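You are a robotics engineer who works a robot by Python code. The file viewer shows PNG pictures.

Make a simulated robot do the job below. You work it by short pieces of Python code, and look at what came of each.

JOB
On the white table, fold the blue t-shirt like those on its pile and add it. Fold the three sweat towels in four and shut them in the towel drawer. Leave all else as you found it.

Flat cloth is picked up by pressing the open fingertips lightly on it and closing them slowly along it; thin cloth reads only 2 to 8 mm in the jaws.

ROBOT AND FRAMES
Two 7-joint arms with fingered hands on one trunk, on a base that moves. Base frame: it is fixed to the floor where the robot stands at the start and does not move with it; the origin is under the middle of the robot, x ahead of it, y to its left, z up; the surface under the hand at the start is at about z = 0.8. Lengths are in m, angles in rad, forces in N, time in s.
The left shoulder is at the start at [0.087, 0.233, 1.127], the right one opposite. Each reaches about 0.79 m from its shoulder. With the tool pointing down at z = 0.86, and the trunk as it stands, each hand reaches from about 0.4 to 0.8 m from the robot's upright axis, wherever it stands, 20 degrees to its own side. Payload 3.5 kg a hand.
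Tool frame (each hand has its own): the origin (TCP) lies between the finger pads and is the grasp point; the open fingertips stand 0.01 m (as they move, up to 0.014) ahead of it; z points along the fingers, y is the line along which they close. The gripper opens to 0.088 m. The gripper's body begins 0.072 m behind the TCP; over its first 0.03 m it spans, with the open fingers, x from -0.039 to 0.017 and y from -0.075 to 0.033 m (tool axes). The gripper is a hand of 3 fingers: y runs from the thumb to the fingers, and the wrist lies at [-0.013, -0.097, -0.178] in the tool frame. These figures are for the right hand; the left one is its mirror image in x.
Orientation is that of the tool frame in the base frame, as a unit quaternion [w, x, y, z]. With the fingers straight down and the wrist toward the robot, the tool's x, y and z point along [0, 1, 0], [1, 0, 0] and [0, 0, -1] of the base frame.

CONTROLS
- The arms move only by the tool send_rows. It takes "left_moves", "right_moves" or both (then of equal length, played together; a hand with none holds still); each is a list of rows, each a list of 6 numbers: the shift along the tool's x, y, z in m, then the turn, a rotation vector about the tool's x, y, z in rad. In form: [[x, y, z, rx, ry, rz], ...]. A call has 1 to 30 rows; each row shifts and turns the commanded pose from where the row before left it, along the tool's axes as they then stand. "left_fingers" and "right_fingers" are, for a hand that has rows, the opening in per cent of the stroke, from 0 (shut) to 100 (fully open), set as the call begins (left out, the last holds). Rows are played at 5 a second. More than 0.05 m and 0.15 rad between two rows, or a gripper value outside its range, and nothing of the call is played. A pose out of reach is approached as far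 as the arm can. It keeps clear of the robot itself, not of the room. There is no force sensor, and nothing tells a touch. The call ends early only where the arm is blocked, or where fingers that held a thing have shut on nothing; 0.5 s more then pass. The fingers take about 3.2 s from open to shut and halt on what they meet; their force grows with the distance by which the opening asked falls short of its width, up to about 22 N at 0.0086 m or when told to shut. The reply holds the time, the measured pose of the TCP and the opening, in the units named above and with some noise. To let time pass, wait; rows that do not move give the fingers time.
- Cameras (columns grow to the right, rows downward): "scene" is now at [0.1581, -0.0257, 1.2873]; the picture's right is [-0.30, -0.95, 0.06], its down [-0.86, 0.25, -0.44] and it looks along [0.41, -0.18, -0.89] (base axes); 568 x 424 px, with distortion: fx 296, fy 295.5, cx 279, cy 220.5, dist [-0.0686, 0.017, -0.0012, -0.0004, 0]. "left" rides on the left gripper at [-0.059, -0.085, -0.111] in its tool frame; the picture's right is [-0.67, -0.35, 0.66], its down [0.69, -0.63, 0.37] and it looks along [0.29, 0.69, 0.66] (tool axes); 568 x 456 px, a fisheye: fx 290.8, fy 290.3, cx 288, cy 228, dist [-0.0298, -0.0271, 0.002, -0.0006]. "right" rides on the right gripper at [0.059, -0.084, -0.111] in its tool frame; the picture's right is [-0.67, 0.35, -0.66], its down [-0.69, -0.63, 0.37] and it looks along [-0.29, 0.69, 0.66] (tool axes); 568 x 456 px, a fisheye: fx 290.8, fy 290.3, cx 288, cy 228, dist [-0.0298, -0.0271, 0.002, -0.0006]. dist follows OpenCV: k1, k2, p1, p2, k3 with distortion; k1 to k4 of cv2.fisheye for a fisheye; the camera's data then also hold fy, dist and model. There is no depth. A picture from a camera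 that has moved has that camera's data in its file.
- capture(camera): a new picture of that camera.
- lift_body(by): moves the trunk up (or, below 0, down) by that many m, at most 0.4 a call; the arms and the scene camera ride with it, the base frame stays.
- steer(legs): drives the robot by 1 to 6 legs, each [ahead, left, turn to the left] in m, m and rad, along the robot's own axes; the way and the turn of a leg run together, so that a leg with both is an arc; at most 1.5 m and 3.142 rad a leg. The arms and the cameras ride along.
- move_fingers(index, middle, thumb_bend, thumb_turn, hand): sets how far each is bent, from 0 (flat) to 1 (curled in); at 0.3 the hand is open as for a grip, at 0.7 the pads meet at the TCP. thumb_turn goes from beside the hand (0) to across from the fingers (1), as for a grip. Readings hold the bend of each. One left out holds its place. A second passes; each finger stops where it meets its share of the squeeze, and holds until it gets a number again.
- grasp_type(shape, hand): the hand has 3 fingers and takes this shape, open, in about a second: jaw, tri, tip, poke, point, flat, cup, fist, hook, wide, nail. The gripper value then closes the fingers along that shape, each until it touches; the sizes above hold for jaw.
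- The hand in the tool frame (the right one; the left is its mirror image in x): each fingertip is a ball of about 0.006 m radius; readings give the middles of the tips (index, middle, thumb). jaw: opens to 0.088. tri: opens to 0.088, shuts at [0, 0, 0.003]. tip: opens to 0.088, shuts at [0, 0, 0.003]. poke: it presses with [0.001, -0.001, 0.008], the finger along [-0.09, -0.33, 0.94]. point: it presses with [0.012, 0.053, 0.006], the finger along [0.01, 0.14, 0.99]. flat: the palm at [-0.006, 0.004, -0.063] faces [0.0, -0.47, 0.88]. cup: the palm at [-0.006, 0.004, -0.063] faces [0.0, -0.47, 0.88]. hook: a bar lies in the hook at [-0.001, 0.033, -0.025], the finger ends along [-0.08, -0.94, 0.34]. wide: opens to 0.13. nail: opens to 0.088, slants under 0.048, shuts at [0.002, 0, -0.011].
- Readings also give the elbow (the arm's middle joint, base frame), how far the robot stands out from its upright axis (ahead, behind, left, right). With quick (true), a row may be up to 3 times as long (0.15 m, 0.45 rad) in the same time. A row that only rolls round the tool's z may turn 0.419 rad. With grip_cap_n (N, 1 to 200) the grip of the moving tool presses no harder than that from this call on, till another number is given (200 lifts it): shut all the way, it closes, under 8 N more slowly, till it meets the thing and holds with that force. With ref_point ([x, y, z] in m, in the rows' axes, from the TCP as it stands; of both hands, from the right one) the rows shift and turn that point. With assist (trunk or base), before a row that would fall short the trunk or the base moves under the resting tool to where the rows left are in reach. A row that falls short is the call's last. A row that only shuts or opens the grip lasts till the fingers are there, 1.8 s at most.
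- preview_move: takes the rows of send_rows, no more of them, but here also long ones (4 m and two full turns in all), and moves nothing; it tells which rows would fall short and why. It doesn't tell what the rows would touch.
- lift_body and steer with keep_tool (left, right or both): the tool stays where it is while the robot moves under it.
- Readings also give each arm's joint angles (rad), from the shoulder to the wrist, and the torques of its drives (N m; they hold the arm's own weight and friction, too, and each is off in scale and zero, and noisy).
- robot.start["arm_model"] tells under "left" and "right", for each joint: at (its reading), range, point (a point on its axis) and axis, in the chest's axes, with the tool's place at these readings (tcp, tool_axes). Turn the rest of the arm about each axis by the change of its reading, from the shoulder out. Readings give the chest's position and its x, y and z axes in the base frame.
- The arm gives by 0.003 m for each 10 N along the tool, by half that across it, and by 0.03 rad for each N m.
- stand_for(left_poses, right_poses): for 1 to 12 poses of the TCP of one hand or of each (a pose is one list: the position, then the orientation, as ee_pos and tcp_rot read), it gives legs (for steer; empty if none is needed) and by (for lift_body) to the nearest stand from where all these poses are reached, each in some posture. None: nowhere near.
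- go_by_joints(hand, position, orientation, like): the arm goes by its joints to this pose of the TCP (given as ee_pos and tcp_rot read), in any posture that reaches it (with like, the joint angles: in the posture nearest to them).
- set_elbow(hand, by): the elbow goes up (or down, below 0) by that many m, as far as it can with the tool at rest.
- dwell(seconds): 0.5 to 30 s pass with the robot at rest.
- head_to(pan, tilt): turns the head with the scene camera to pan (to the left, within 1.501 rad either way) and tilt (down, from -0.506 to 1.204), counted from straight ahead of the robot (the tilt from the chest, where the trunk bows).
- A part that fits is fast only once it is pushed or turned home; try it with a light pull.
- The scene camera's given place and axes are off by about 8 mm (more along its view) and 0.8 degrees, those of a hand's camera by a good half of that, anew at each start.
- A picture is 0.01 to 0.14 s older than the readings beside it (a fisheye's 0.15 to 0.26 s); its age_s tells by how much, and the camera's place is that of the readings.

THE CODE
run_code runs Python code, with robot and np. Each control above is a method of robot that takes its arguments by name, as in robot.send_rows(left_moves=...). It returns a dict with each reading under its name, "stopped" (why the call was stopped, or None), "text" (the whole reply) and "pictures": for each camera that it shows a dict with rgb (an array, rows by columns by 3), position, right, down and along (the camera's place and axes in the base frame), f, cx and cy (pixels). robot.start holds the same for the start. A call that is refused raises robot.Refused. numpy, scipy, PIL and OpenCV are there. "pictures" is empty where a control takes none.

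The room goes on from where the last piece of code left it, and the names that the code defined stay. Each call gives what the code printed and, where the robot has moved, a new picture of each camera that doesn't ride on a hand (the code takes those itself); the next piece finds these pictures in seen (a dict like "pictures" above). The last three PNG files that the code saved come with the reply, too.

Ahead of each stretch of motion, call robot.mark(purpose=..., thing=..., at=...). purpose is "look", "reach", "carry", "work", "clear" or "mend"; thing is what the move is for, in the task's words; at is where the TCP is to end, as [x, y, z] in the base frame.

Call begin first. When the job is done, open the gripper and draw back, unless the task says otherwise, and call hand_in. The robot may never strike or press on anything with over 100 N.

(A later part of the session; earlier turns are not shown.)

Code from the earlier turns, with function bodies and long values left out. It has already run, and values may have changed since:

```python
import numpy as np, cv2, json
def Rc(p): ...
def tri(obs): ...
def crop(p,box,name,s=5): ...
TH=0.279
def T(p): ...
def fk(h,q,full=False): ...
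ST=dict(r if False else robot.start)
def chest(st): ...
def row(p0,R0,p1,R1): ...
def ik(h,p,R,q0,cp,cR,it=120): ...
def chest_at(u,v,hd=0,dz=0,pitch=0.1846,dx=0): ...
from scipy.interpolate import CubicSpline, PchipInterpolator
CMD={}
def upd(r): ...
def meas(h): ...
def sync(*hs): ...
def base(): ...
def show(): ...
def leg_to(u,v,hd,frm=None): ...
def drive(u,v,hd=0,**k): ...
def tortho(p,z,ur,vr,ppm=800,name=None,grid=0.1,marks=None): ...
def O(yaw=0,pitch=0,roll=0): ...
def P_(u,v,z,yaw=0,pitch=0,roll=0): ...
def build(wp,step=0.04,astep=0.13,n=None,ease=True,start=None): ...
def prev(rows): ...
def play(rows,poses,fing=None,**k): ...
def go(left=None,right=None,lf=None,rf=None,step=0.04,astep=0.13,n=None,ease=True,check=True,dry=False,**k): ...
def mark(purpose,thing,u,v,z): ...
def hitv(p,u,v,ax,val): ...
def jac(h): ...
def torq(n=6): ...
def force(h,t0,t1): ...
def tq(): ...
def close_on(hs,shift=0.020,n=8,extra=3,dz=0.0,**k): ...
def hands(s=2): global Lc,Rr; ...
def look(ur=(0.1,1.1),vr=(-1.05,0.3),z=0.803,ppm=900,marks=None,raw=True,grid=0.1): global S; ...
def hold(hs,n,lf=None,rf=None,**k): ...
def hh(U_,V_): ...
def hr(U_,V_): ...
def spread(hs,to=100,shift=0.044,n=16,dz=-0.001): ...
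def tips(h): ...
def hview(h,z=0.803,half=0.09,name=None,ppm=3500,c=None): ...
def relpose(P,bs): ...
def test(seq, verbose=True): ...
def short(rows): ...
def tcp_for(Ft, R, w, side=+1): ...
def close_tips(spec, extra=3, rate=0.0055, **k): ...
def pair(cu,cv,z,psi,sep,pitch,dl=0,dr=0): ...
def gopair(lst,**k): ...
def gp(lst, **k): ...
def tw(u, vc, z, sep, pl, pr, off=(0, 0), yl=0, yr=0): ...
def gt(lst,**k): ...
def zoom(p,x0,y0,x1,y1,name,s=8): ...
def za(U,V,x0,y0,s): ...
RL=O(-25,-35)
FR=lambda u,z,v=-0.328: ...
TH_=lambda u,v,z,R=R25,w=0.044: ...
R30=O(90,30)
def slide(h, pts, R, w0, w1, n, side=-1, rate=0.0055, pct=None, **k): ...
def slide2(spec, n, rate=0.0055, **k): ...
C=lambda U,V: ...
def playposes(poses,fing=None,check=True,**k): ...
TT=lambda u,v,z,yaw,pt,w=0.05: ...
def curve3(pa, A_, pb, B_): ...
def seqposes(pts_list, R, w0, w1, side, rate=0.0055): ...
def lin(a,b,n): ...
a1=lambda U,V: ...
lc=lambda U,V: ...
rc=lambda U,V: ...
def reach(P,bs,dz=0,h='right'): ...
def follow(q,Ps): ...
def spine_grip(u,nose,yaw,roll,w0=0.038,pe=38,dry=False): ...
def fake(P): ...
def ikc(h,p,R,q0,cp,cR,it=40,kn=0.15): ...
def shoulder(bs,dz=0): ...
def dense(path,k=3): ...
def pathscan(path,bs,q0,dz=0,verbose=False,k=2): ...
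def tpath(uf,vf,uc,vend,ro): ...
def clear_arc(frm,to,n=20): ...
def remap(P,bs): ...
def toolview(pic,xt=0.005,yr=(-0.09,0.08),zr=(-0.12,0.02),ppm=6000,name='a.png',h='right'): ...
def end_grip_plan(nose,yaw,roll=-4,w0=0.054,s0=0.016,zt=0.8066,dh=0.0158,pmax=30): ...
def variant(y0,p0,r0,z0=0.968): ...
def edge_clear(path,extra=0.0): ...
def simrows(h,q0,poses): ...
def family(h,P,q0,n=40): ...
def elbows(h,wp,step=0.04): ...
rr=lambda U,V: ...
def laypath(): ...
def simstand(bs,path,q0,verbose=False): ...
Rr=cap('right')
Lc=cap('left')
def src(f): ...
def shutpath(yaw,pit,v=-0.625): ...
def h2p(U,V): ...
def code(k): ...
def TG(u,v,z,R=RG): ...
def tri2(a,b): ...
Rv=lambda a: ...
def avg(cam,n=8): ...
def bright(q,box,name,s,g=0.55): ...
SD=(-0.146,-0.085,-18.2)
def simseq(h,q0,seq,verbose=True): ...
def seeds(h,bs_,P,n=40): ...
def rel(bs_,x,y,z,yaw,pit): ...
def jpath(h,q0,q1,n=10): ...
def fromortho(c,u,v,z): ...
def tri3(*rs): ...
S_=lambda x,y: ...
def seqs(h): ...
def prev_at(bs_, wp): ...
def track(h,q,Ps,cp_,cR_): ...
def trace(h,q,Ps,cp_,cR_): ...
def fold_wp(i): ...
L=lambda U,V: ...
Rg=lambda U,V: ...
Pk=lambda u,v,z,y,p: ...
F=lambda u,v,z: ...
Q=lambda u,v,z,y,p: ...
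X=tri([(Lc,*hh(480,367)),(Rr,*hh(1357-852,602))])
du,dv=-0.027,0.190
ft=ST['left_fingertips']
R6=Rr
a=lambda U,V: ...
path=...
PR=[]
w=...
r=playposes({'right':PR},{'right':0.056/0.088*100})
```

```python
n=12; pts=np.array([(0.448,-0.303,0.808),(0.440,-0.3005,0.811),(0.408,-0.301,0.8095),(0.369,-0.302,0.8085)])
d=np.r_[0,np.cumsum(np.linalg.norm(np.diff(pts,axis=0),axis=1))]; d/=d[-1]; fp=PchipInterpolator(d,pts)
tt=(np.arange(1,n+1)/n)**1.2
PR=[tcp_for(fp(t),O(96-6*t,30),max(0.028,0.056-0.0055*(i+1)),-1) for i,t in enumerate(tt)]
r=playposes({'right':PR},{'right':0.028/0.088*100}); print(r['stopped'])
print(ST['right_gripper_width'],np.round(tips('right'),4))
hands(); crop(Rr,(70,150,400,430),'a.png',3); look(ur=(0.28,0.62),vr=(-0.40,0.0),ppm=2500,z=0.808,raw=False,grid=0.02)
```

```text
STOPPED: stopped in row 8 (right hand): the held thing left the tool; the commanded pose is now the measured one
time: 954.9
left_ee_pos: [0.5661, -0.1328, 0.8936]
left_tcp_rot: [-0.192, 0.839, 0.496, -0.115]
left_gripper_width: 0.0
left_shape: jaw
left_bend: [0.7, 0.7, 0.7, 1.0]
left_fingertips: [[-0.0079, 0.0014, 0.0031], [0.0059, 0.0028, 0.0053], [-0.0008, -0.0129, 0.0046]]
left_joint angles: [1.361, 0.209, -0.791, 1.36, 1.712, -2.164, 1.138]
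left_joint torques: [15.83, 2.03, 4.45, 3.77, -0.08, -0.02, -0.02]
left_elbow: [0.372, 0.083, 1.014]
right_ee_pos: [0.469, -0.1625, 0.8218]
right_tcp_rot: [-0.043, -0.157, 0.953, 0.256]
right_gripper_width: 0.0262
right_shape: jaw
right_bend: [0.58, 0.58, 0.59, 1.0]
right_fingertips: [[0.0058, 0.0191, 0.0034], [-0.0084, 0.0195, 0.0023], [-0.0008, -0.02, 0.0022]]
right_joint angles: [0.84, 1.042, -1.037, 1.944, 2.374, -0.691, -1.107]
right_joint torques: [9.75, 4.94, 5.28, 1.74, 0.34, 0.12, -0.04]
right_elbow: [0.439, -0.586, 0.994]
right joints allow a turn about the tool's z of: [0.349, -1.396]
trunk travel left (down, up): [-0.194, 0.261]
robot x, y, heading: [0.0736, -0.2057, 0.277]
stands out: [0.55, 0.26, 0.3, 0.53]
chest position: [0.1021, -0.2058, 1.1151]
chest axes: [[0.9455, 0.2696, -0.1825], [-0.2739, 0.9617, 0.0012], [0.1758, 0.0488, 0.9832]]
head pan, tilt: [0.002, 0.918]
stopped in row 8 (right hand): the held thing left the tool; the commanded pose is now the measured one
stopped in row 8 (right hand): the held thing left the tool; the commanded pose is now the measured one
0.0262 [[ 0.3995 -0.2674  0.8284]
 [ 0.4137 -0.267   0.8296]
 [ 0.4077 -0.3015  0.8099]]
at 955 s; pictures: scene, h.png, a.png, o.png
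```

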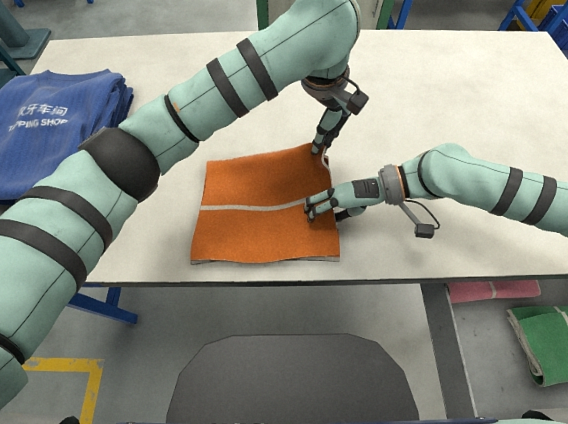

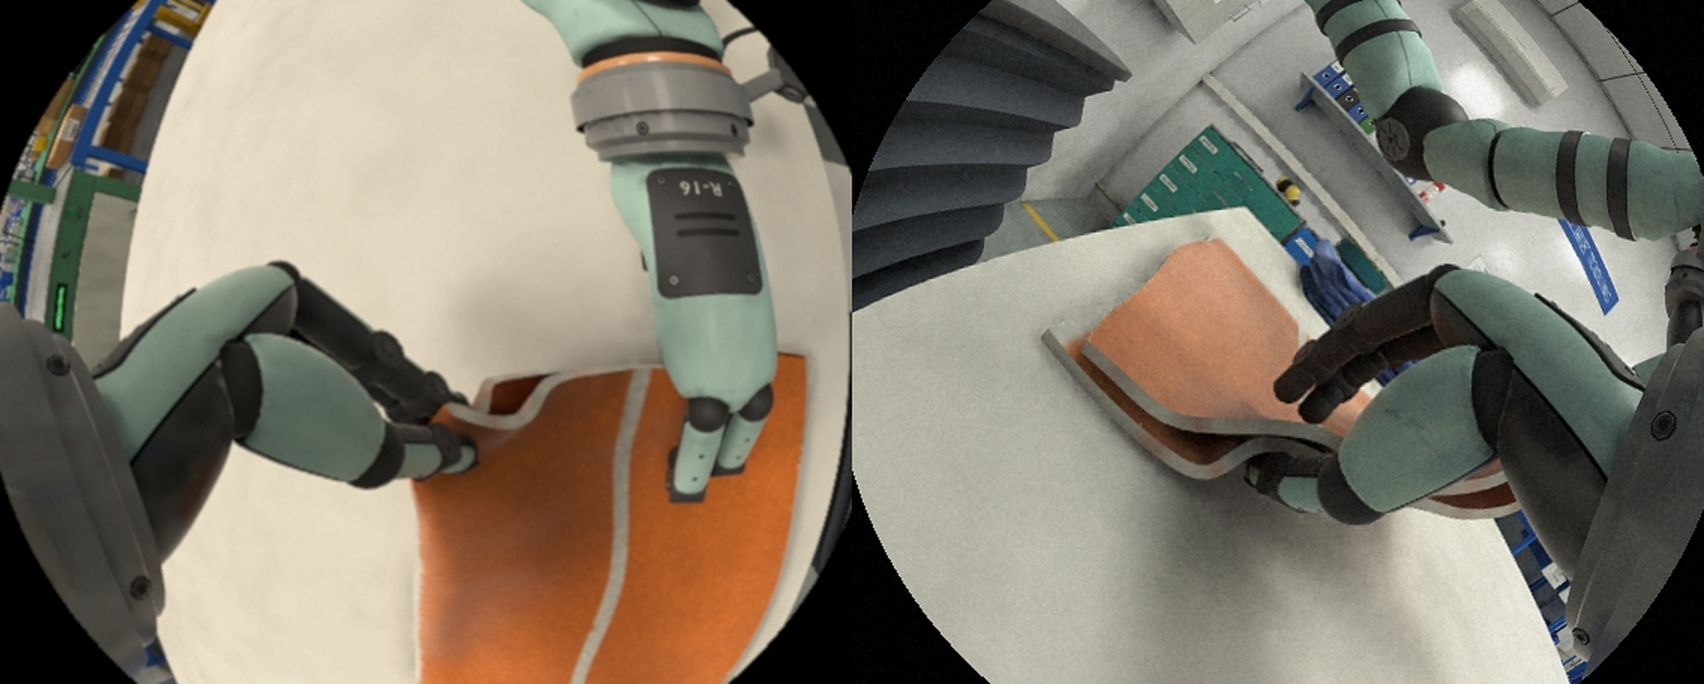

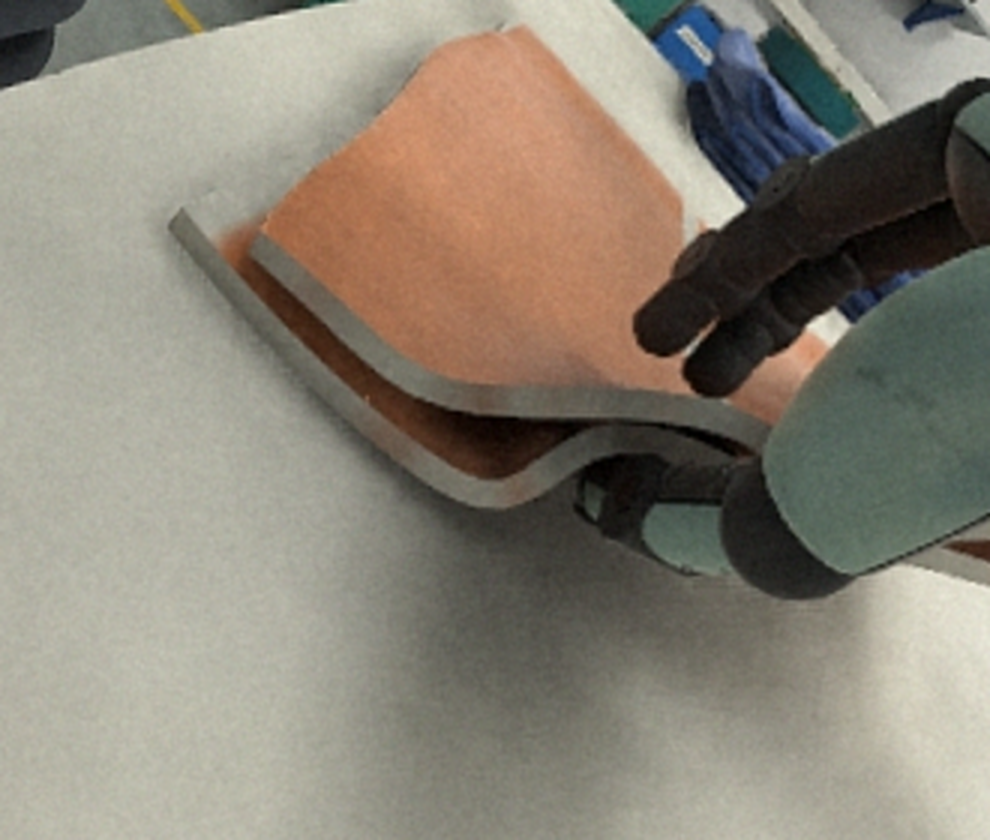

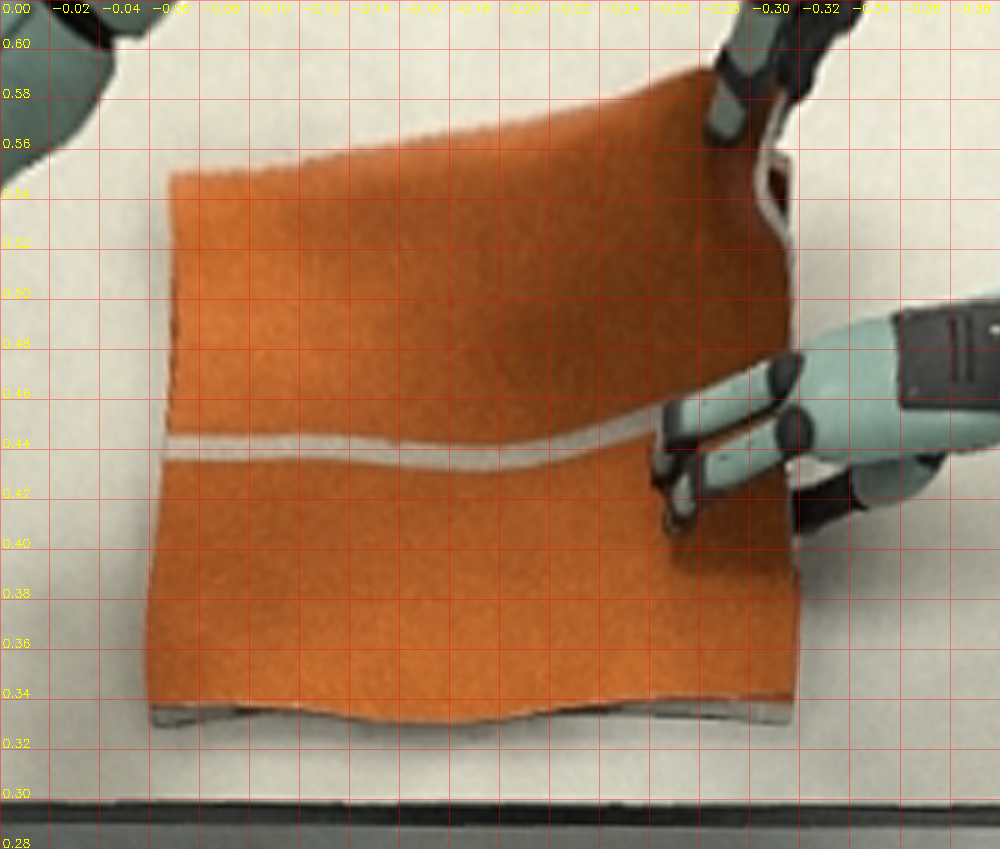

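```python
sync('right')
PR=[tcp_for(p,O(92-0.4*(i+1),30),0.027,-1) for i,p in enumerate(lin((0.4077,-0.3012,0.8098),(0.369,-0.3015,0.809),5))]
r=playposes({'right':PR}); print(r['stopped'])
print(ST['right_gripper_width'],np.round(tips('right'),4))
hands(); crop(Rr,(70,150,400,430),'a.png',3); look(ur=(0.28,0.62),vr=(-0.40,0.0),ppm=2500,z=0.808,raw=False,grid=0.02)
```

```text
None
0.0271 [[ 0.3634 -0.2677  0.8279]
 [ 0.3784 -0.2667  0.8293]
 [ 0.37   -0.3021  0.8092]]
at 956 s; pictures: scene, h.png, a.png, o.png
```

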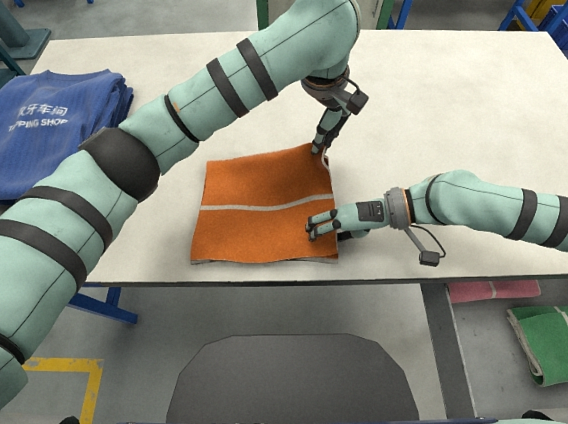

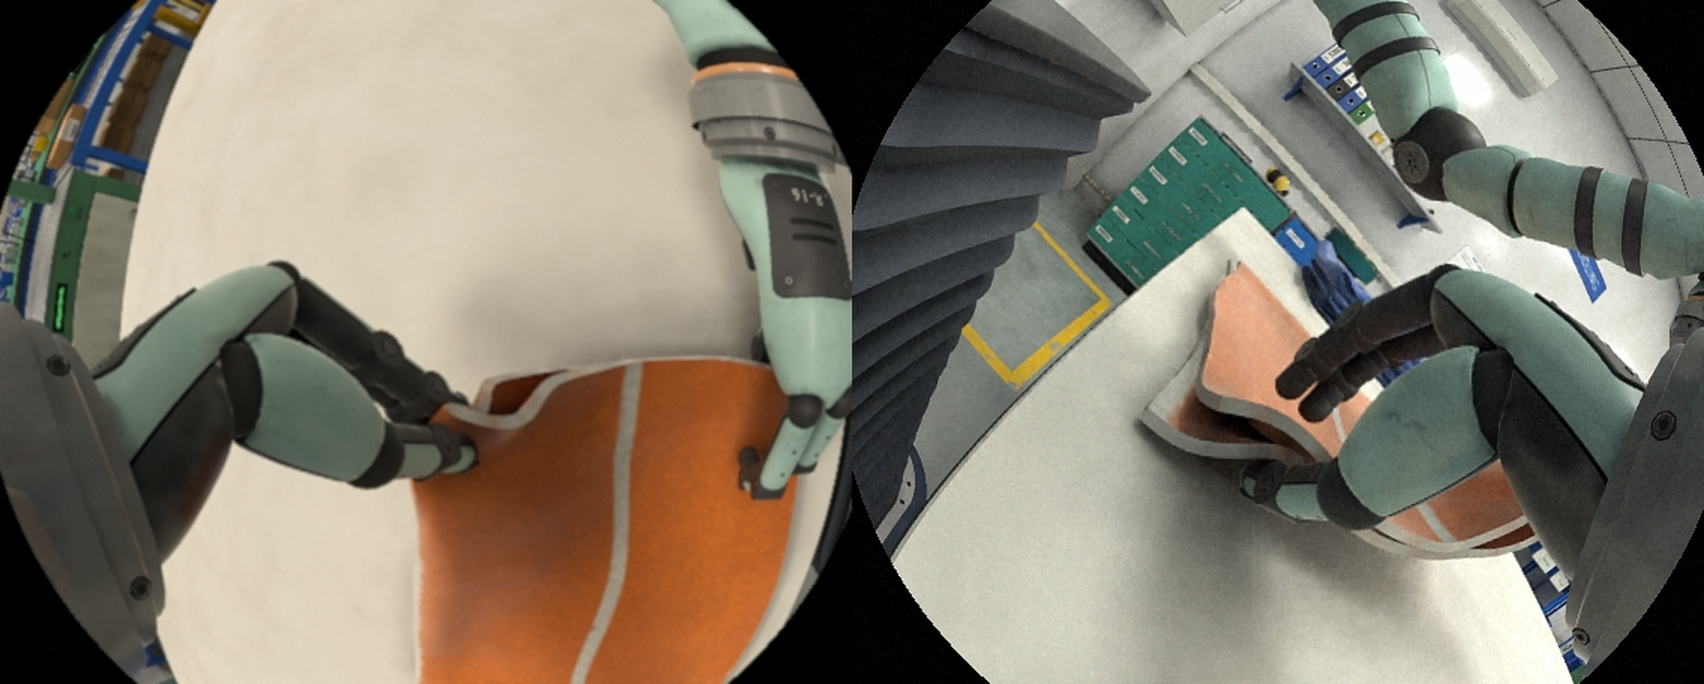

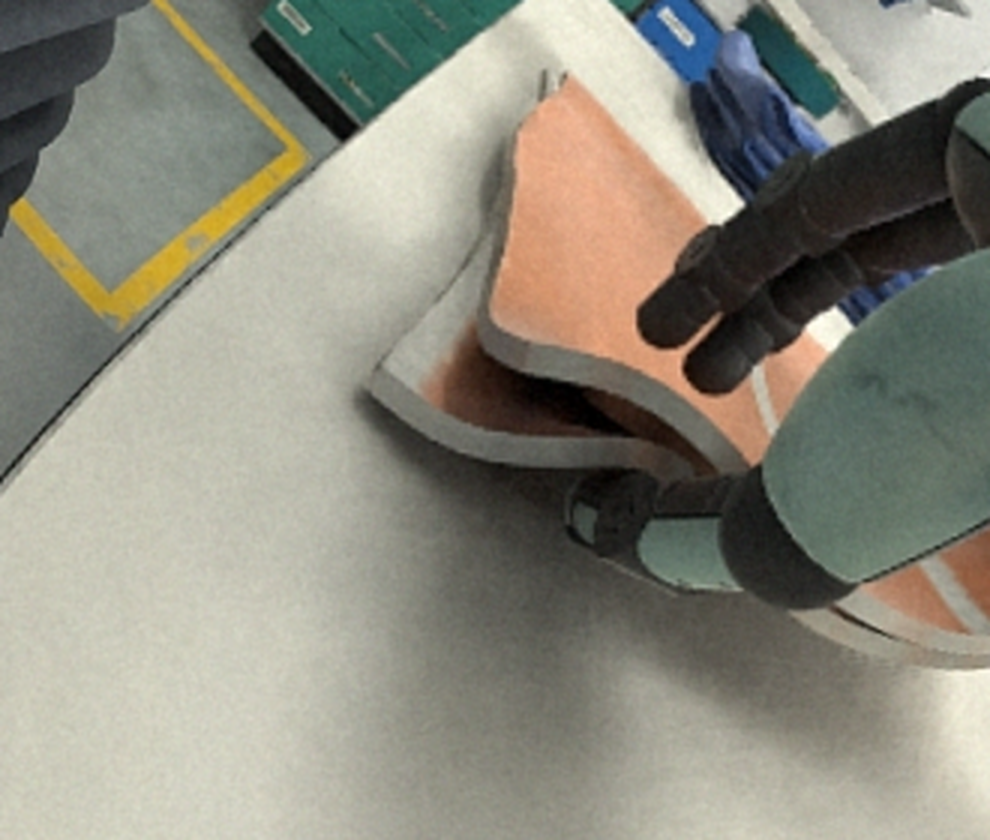

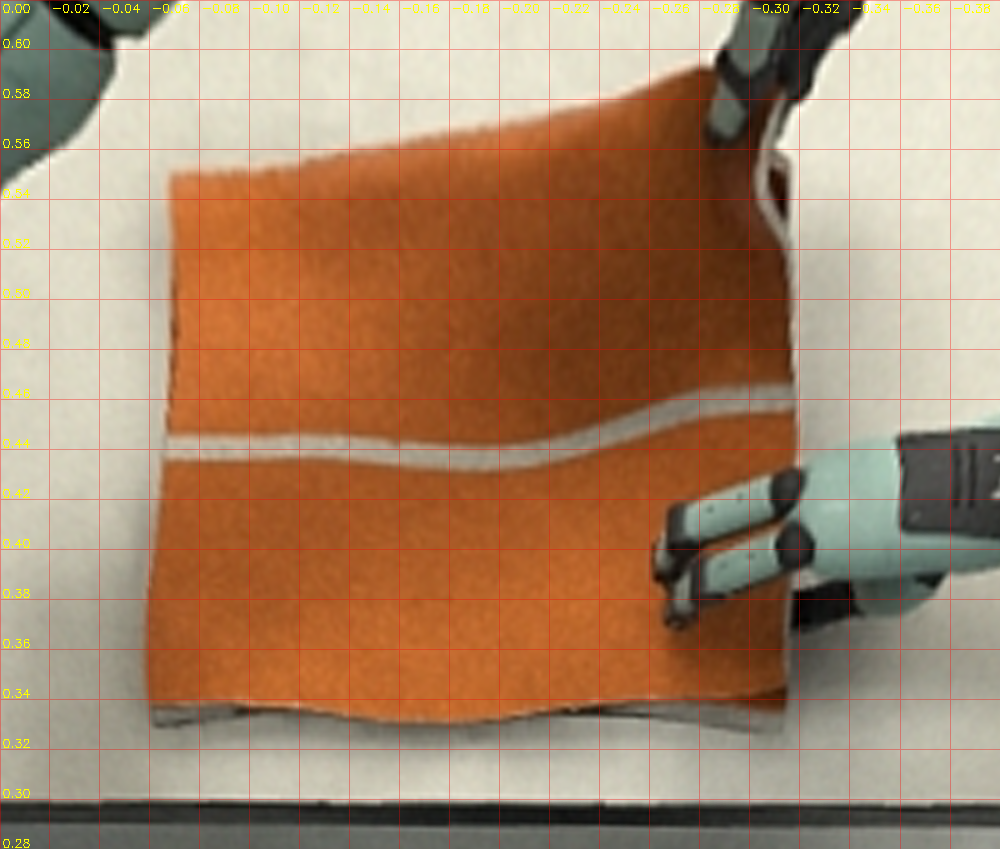

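```python
r=hold(['right'],6,rf=0,grip_cap_n=12); print(r['stopped'])
print(ST['right_gripper_width'],ST['right_fingertips'],T(CMD['right'][0]))
VFL,VFR=-0.083,-0.077
LC=[P_(0.513,-0.262,0.900,-58,-20),P_(0.520,VFL-0.115,0.921,-82,-5),P_(0.523,VFL-0.085,0.915,-93,7),P_(0.524,VFL-0.055,0.897,-103,16),P_(0.525,VFL-0.028,0.871,-110,23)]
RC=[P_(0.369,-0.262,0.872,90,15),P_(0.369,VFR-0.115,0.921,90,-5),P_(0.369,VFR-0.085,0.915,90,-15),P_(0.369,VFR-0.055,0.897,90,-23),P_(0.369,VFR-0.028,0.871,90,-30)]
LE=P_(0.526,VFL,0.838,-115,28); RE=P_(0.369,VFR,0.838,90,-35)
cp,cR=chest(ST); print(elbows('left',LC+[LE],0.03))
ok=go(left=LC+[LE],right=RC+[RE],step=0.018,dry=True)
if ok and ST['right_fingertips'][0][1]-ST['right_fingertips'][2][1]>0.009:
    mark('mend','orange sweat towel',0.369,VFR,0.838)
    r=go(left=LC,right=RC,step=0.018); print(r['stopped'])
show(); hands(); look(ur=(0.28,0.62),vr=(-0.32,0.02),ppm=2800,z=0.812,raw=True,grid=0.02)
```

```text
None
0.0 [[0.0022, 0.0014, 0.0031], [-0.0106, 0.0021, 0.0041], [-0.0023, -0.0115, 0.0035]] [ 0.369  -0.2861  0.8213]
(array([1.01, 1.  , 0.99, 0.99, 0.98, 0.97, 0.96, 0.95, 0.94, 0.94, 0.93, 0.93, 0.93, 0.93, 0.94]), array([1.35, 1.41, 1.48, 1.54, 1.59, 1.62, 1.64, 1.63, 1.6 , 1.55, 1.46, 1.35, 1.2 , 1.08, 1.01]), array([-2.14, -2.12, -2.1 , -2.08, -2.06, -2.04, -2.04, -2.02, -2.01, -2.04, -2.08, -2.15, -2.25, -2.32, -2.37]), 0.0003)
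19 every row is in reach
None
t 963.6 base [ 0.014 -0.218] -0.002 chest [ 0.042 -0.223  1.115] pitch 0.185
  left [ 0.5235 -0.1115  0.8703] cmd [ 0.525 -0.111  0.871] w 0.0 z [-0.14 -0.37 -0.92] y [-0.31 -0.87  0.39] elb [0.32 0.1  0.93] q [ 0.9   0.47 -0.19  1.28  2.44 -2.19 -0.52]
  right [ 0.3694 -0.1048  0.8699] cmd [ 0.369 -0.105  0.871] w 0.0 z [-0.   -0.5  -0.86] y [-0.    0.86 -0.5 ] elb [ 0.38 -0.37  1.18] q [ 2.    0.21 -1.66  1.57  2.11 -1.24  0.48]
at 964 s; pictures: scene, h.png, s.png, o.png
```

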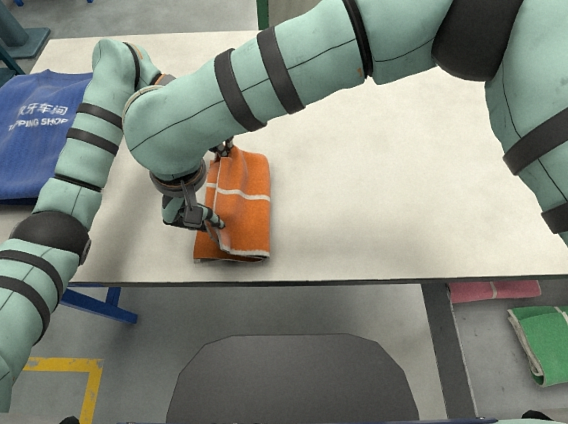

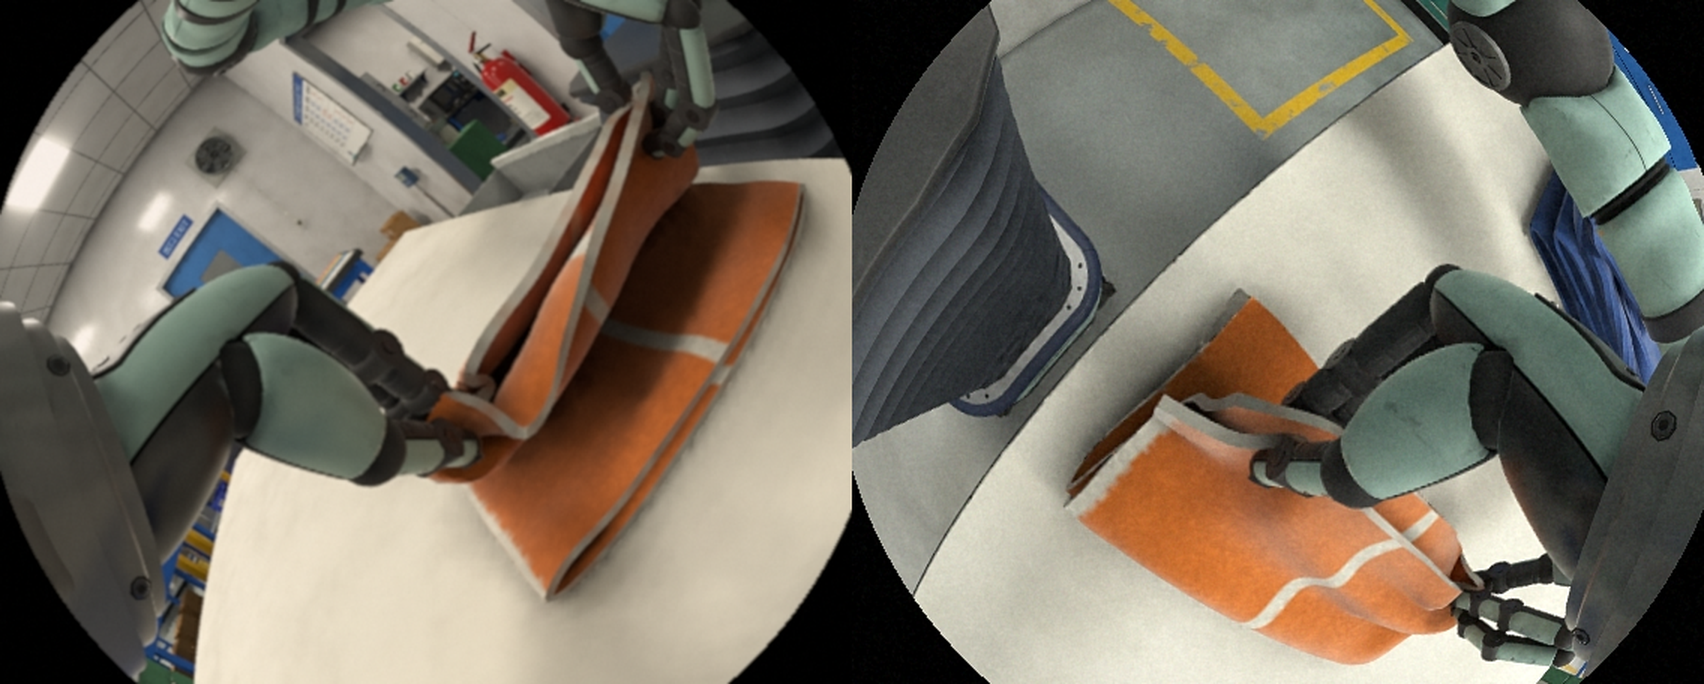

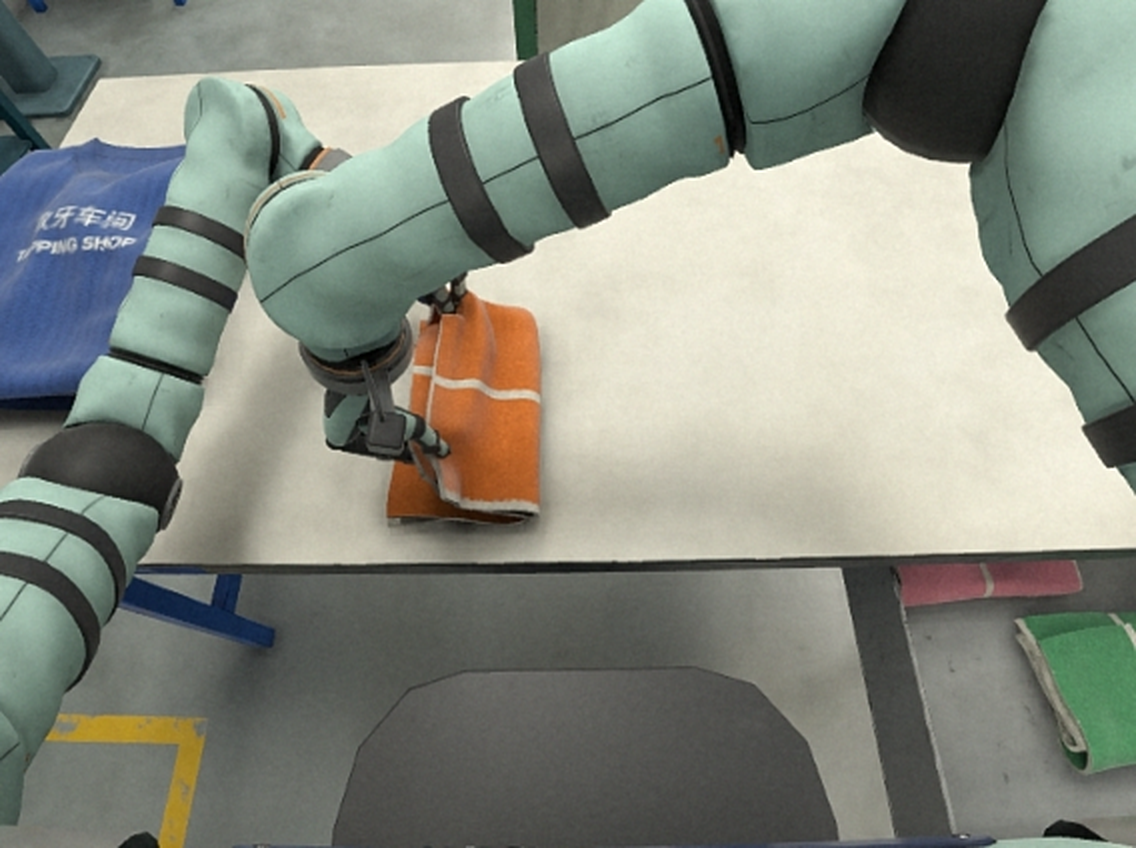

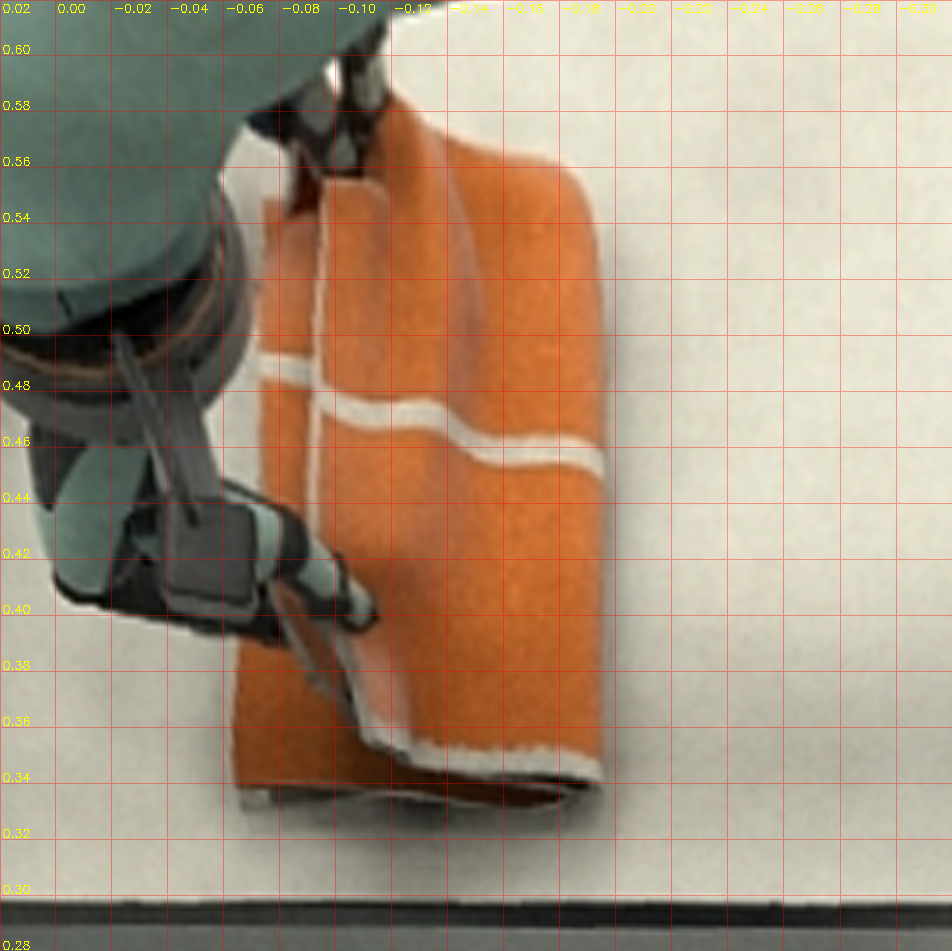

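```python
VFL,VFR=-0.087,-0.081
LE=P_(0.528,VFL,0.838,-115,28); RE=P_(0.367,VFR,0.838,90,-35)
r=go(left=[LE],right=[RE],n=5); print(r['stopped'])
show(); hands(); look(ur=(0.28,0.62),vr=(-0.32,0.02),ppm=2800,z=0.816,raw=False,grid=0.02)
print(np.round(tips('left'),4),np.round(tips('right'),4))
```

```text
None
t 965.1 base [ 0.014 -0.218] -0.002 chest [ 0.042 -0.223  1.115] pitch 0.184
  left [ 0.5261 -0.0876  0.8377] cmd [ 0.528 -0.087  0.838] w 0.0 z [-0.19 -0.43 -0.88] y [-0.37 -0.8   0.47] elb [0.32 0.1  0.93] q [ 0.92  0.47 -0.21  1.05  2.58 -2.33 -0.67]
  right [ 0.3677 -0.0809  0.8373] cmd [ 0.367 -0.081  0.838] w 0.0 z [-0.   -0.58 -0.82] y [-0.    0.82 -0.58] elb [ 0.37 -0.32  1.15] q [ 1.96  0.03 -1.69  1.36  2.16 -1.32  0.45]
[[ 0.5178 -0.0875  0.8359]
 [ 0.5301 -0.0936  0.8346]
 [ 0.5278 -0.0785  0.8283]] [[ 0.3665 -0.0819  0.8352]
 [ 0.377  -0.0827  0.8346]
 [ 0.3694 -0.0949  0.8426]]
at 965 s; pictures: scene, h.png, o.png
```

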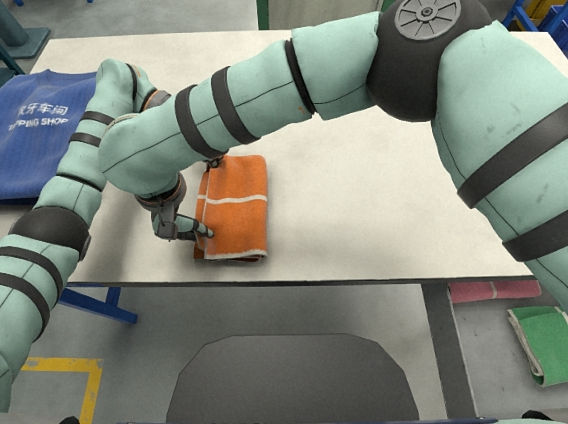

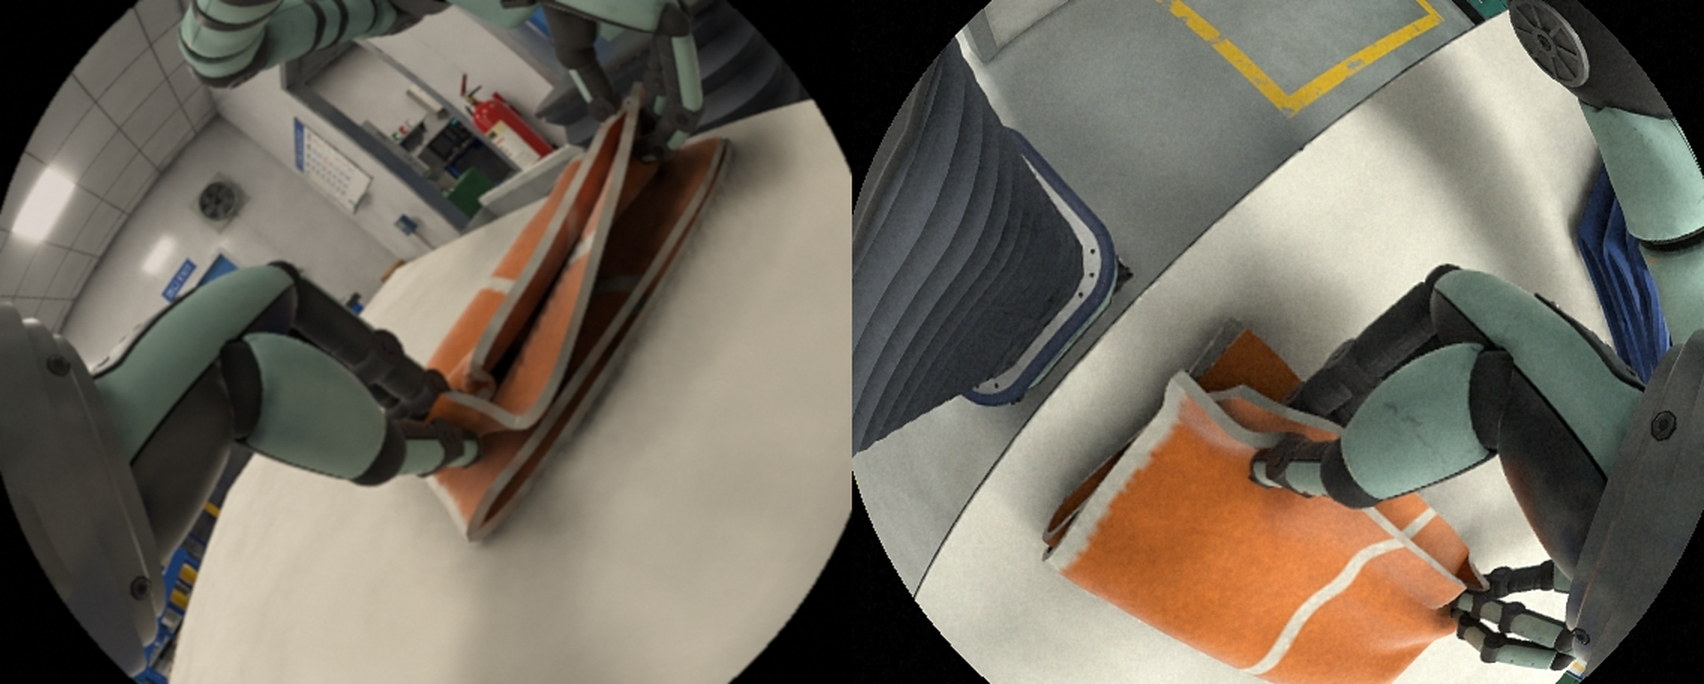

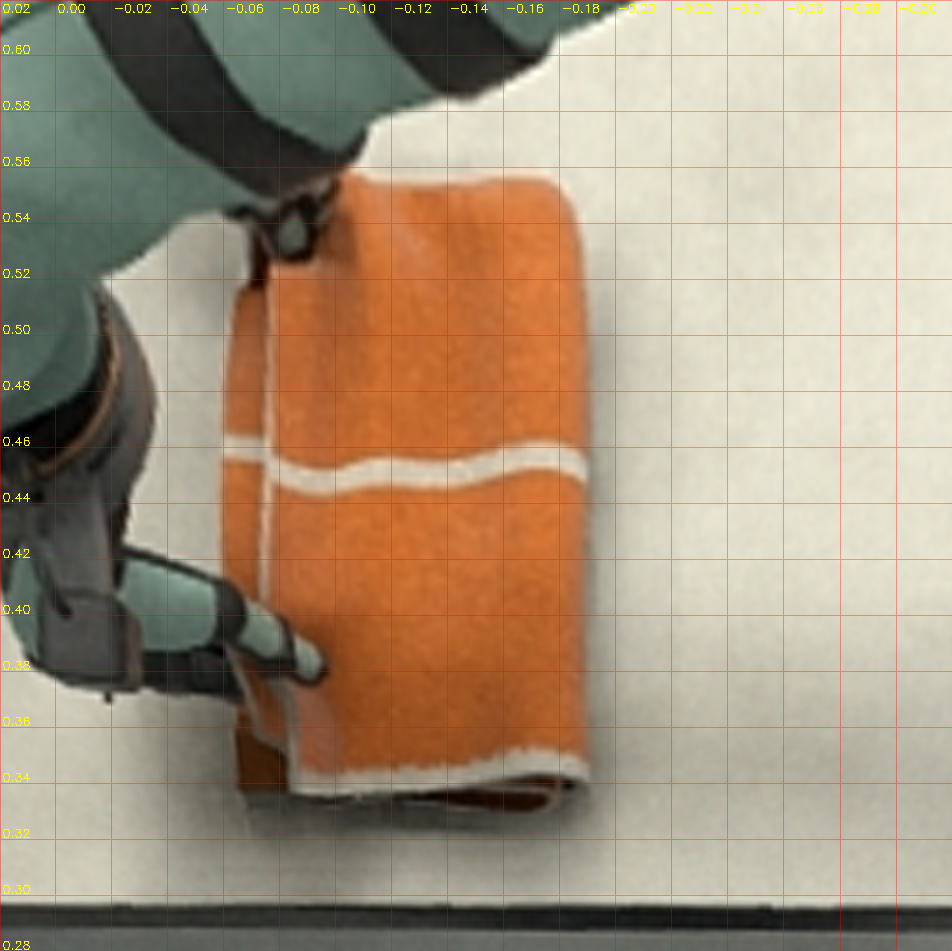

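```python
RLe=O(-115,28); RRe=O(90,-35)
pl=lin((0.530,-0.0827,0.832),(0.530,-0.084,0.8295),6)+lin((0.530,-0.084,0.8295),(0.541,-0.036,0.830),7)
pr=lin((0.367,-0.076,0.831),(0.367,-0.079,0.829),6)+lin((0.367,-0.079,0.829),(0.367,-0.030,0.828),7)
PL=seqposes(pl,RLe,0.002,0.038,-1); PR=seqposes(pr,RRe,0.004,0.038,+1)
mark('clear','orange sweat towel',0.367,-0.05,0.845)
r=playposes({'left':PL,'right':PR},{'left':43,'right':43}); print(r['stopped'])
show(); hands(); look(ur=(0.28,0.62),vr=(-0.32,0.02),ppm=2800,z=0.82,raw=False,grid=0.02)
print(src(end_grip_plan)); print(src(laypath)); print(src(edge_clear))
```

```text
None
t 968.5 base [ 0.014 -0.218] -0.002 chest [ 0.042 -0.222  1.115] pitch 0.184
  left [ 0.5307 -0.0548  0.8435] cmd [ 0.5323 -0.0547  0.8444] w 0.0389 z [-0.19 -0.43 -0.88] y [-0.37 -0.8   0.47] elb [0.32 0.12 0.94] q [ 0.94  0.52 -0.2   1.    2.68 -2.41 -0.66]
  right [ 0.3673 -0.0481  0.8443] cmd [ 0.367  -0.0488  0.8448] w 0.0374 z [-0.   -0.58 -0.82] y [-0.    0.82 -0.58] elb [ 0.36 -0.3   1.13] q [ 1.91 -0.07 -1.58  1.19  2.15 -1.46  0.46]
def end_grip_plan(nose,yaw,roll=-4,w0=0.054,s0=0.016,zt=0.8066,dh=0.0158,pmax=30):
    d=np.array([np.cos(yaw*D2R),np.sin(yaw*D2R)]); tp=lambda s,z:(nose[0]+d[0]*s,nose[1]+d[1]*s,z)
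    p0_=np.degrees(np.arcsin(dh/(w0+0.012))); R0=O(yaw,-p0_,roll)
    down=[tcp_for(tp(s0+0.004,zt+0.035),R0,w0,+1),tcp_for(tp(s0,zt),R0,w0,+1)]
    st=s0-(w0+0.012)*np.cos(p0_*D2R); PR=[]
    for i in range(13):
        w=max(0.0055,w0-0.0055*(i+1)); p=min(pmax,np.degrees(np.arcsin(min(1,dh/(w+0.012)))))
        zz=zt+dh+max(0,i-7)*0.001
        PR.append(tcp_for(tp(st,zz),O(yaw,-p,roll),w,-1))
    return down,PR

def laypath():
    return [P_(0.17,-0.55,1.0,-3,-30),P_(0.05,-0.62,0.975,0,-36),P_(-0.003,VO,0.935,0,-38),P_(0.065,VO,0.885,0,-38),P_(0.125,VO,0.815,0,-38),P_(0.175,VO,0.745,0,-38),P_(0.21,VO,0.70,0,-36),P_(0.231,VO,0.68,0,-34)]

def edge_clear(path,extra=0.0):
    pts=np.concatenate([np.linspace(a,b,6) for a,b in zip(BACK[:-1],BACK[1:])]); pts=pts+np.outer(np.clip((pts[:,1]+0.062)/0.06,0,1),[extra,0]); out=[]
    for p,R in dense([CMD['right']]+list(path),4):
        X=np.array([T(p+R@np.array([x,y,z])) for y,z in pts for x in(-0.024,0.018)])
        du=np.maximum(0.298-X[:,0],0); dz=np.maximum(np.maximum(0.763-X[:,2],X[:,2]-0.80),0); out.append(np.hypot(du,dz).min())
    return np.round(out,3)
at 968 s; pictures: scene, h.png, o.png
```

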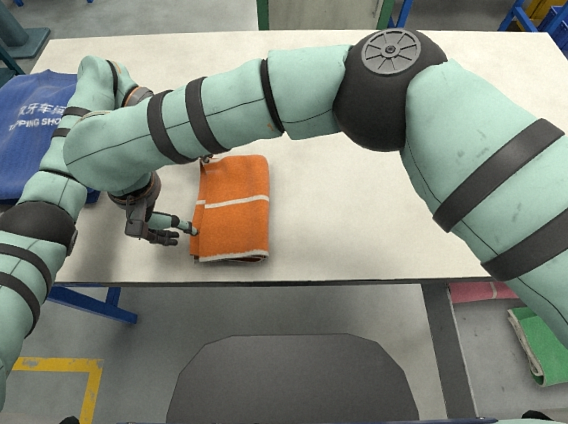

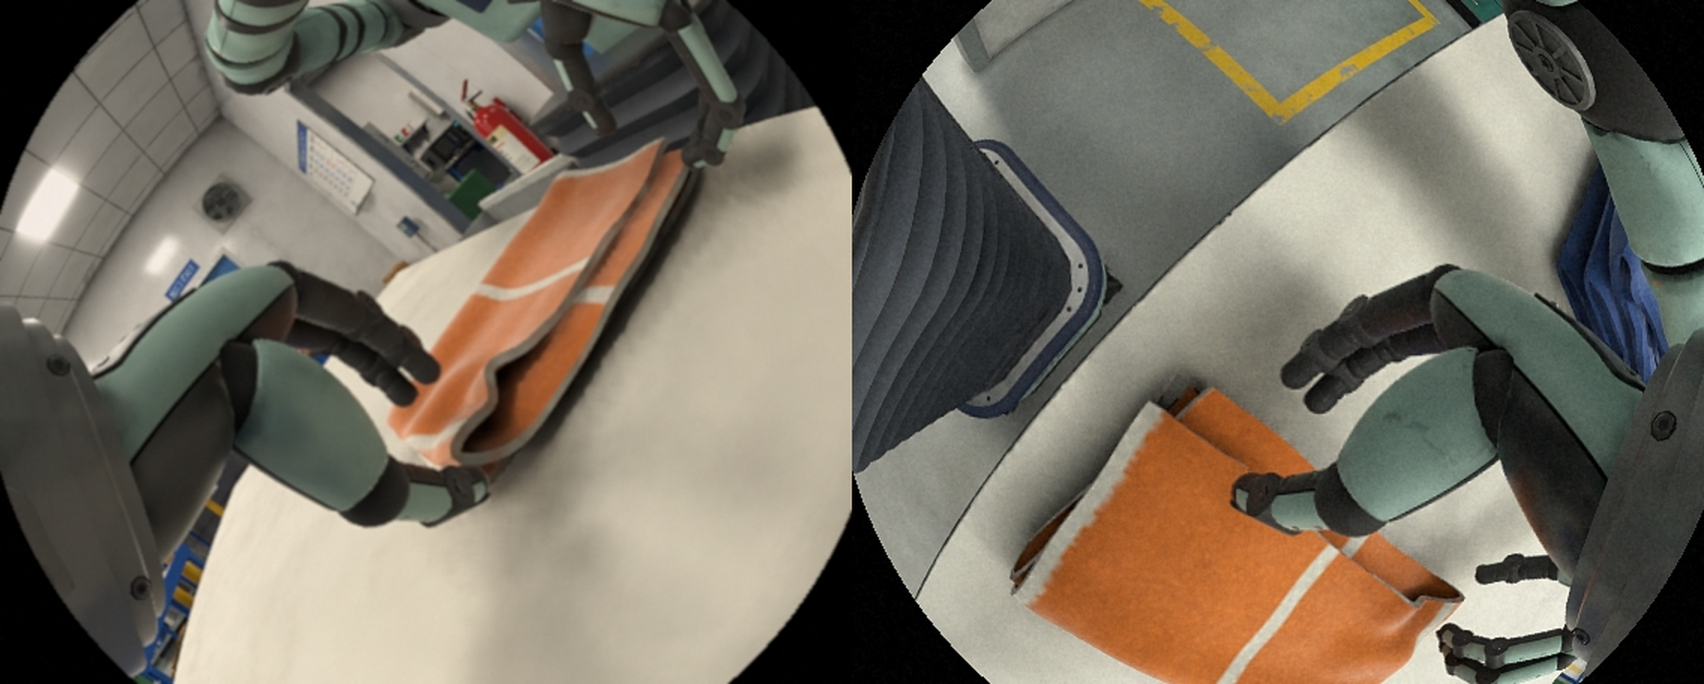

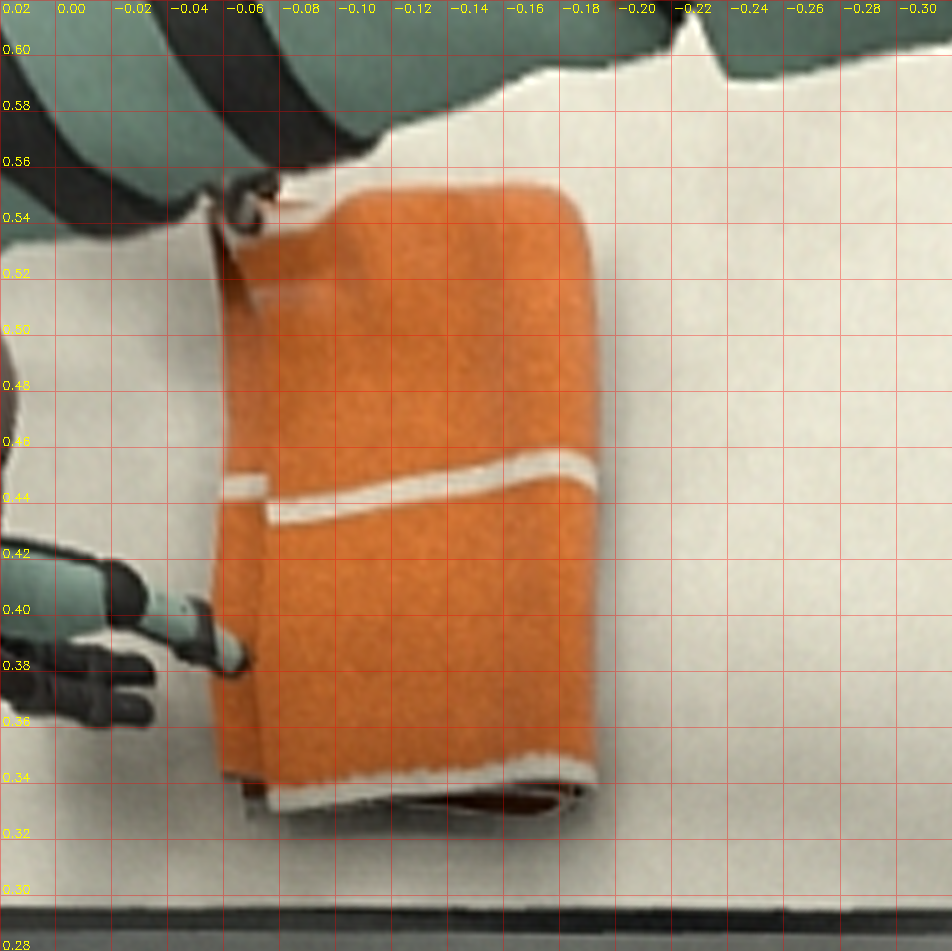

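```python
VO=-0.617
bs=(T(base()[0])[0],T(base()[0])[1],np.degrees(base()[1]-TH)); print(bs,SD)
down,PR=end_grip_plan((0.549,-0.130),0,w0=0.055,s0=0.014,zt=0.8058,dh=0.0148)
Lw=[P_(0.533,-0.035,0.895,-105,24),P_(0.51,0.06,0.975,-55,12),P_(0.49,0.13,1.0,-10,10),P_(0.485,0.135,1.0,0,10)]
Rw=[P_(0.372,-0.046,0.882,86,-32),P_(0.43,-0.095,0.915,55,-24),P_(0.515,-0.128,0.90,12,-15),P_(0.535,-0.130,0.875,0,-13,-4)]
cp,cR=chest(ST)
print(elbows('left',Lw)); print(elbows('right',Rw))
go(left=Lw,right=Rw,dry=True)
up=[P_(0.512,-0.13,0.865,0,-30,-3),P_(0.50,-0.135,0.915,0,-26,-2),P_(0.47,-0.16,0.985,2,-22),P_(0.43,-0.24,1.03,6,-22),P_(0.41,-0.42,1.03,12,-22)]
q,_=simseq('right',ST['right_joint angles'],[('clear',bs,Rw),('grip',bs,down+PR[-1:]),('up',bs,up),('lay',SD,laypath()[:6]+[P_(0.229,VO,0.69,3,-27),P_(0.246,VO,0.686,3,-4)])])
print(clear_arc(bs,SD))
```

```text
(np.float64(0.014105345249430147), np.float64(-0.21801488305937824), np.float64(-0.11459155902616475)) (-0.146, -0.085, -18.2)
(array([0.95, 0.95, 0.95, 0.95, 0.95, 0.95, 0.95, 0.95, 0.96, 0.96, 0.96, 0.97, 0.97, 0.98, 0.99, 0.99, 1.  , 1.  ]), array([1.04, 1.2 , 1.32, 1.43, 1.53, 1.63, 1.72, 1.79, 1.87, 1.93, 1.98, 2.03, 2.07, 2.11, 2.15, 2.2 , 2.23, 2.25]), array([-2.38, -2.29, -2.19, -2.11, -2.03, -1.96, -1.9 , -1.86, -1.82, -1.78, -1.75, -1.73, -1.72, -1.72, -1.73, -1.75, -1.78, -1.8 ]), 0.0002)
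(array([1.14, 1.16, 1.17, 1.18, 1.19, 1.2 , 1.2 , 1.21, 1.21, 1.21, 1.22, 1.22, 1.21, 1.21, 1.2 ]), array([1.22, 1.26, 1.31, 1.37, 1.43, 1.47, 1.48, 1.49, 1.49, 1.49, 1.47, 1.45, 1.4 , 1.33, 1.29]), array([-1.45, -1.44, -1.4 , -1.36, -1.32, -1.27, -1.24, -1.21, -1.18, -1.16, -1.15, -1.14, -1.16, -1.19, -1.21]), 0.0001)
18 every row is in reach
clear    err 0.0002 marg 0.33(j2) dq 0.12 lowest elbow [ 0.36 -0.3   1.13] q [ 2.09  0.23 -1.92  1.3   1.94 -1.21  1.83]
grip     err 0.0001 marg 0.56(j2) dq 0.06 lowest elbow [ 0.39 -0.36  1.14] q [ 1.9   0.17 -1.84  1.09  2.18 -1.33  1.59]
up       err 0.0003 marg 0.27(j4) dq 0.11 lowest elbow [ 0.39 -0.36  1.14] q [ 2.25  1.46 -1.79  2.25  2.21 -1.45  1.38]
lay      err 0.0003 marg 0.27(j4) dq 0.11 lowest elbow [ 0.01 -0.6   1.09] q [ 1.3   1.21 -1.93  1.38  1.75 -0.13  0.08]
(array([-0.18 ,  0.106, -0.316]), array([0.094, 0.101, 0.109, 0.117, 0.125, 0.132, 0.139, 0.146, 0.154, 0.161, 0.168, 0.175, 0.182, 0.189, 0.196, 0.202, 0.209, 0.215, 0.222, 0.228, 0.235]))
at 968 s; pictures: scene
```

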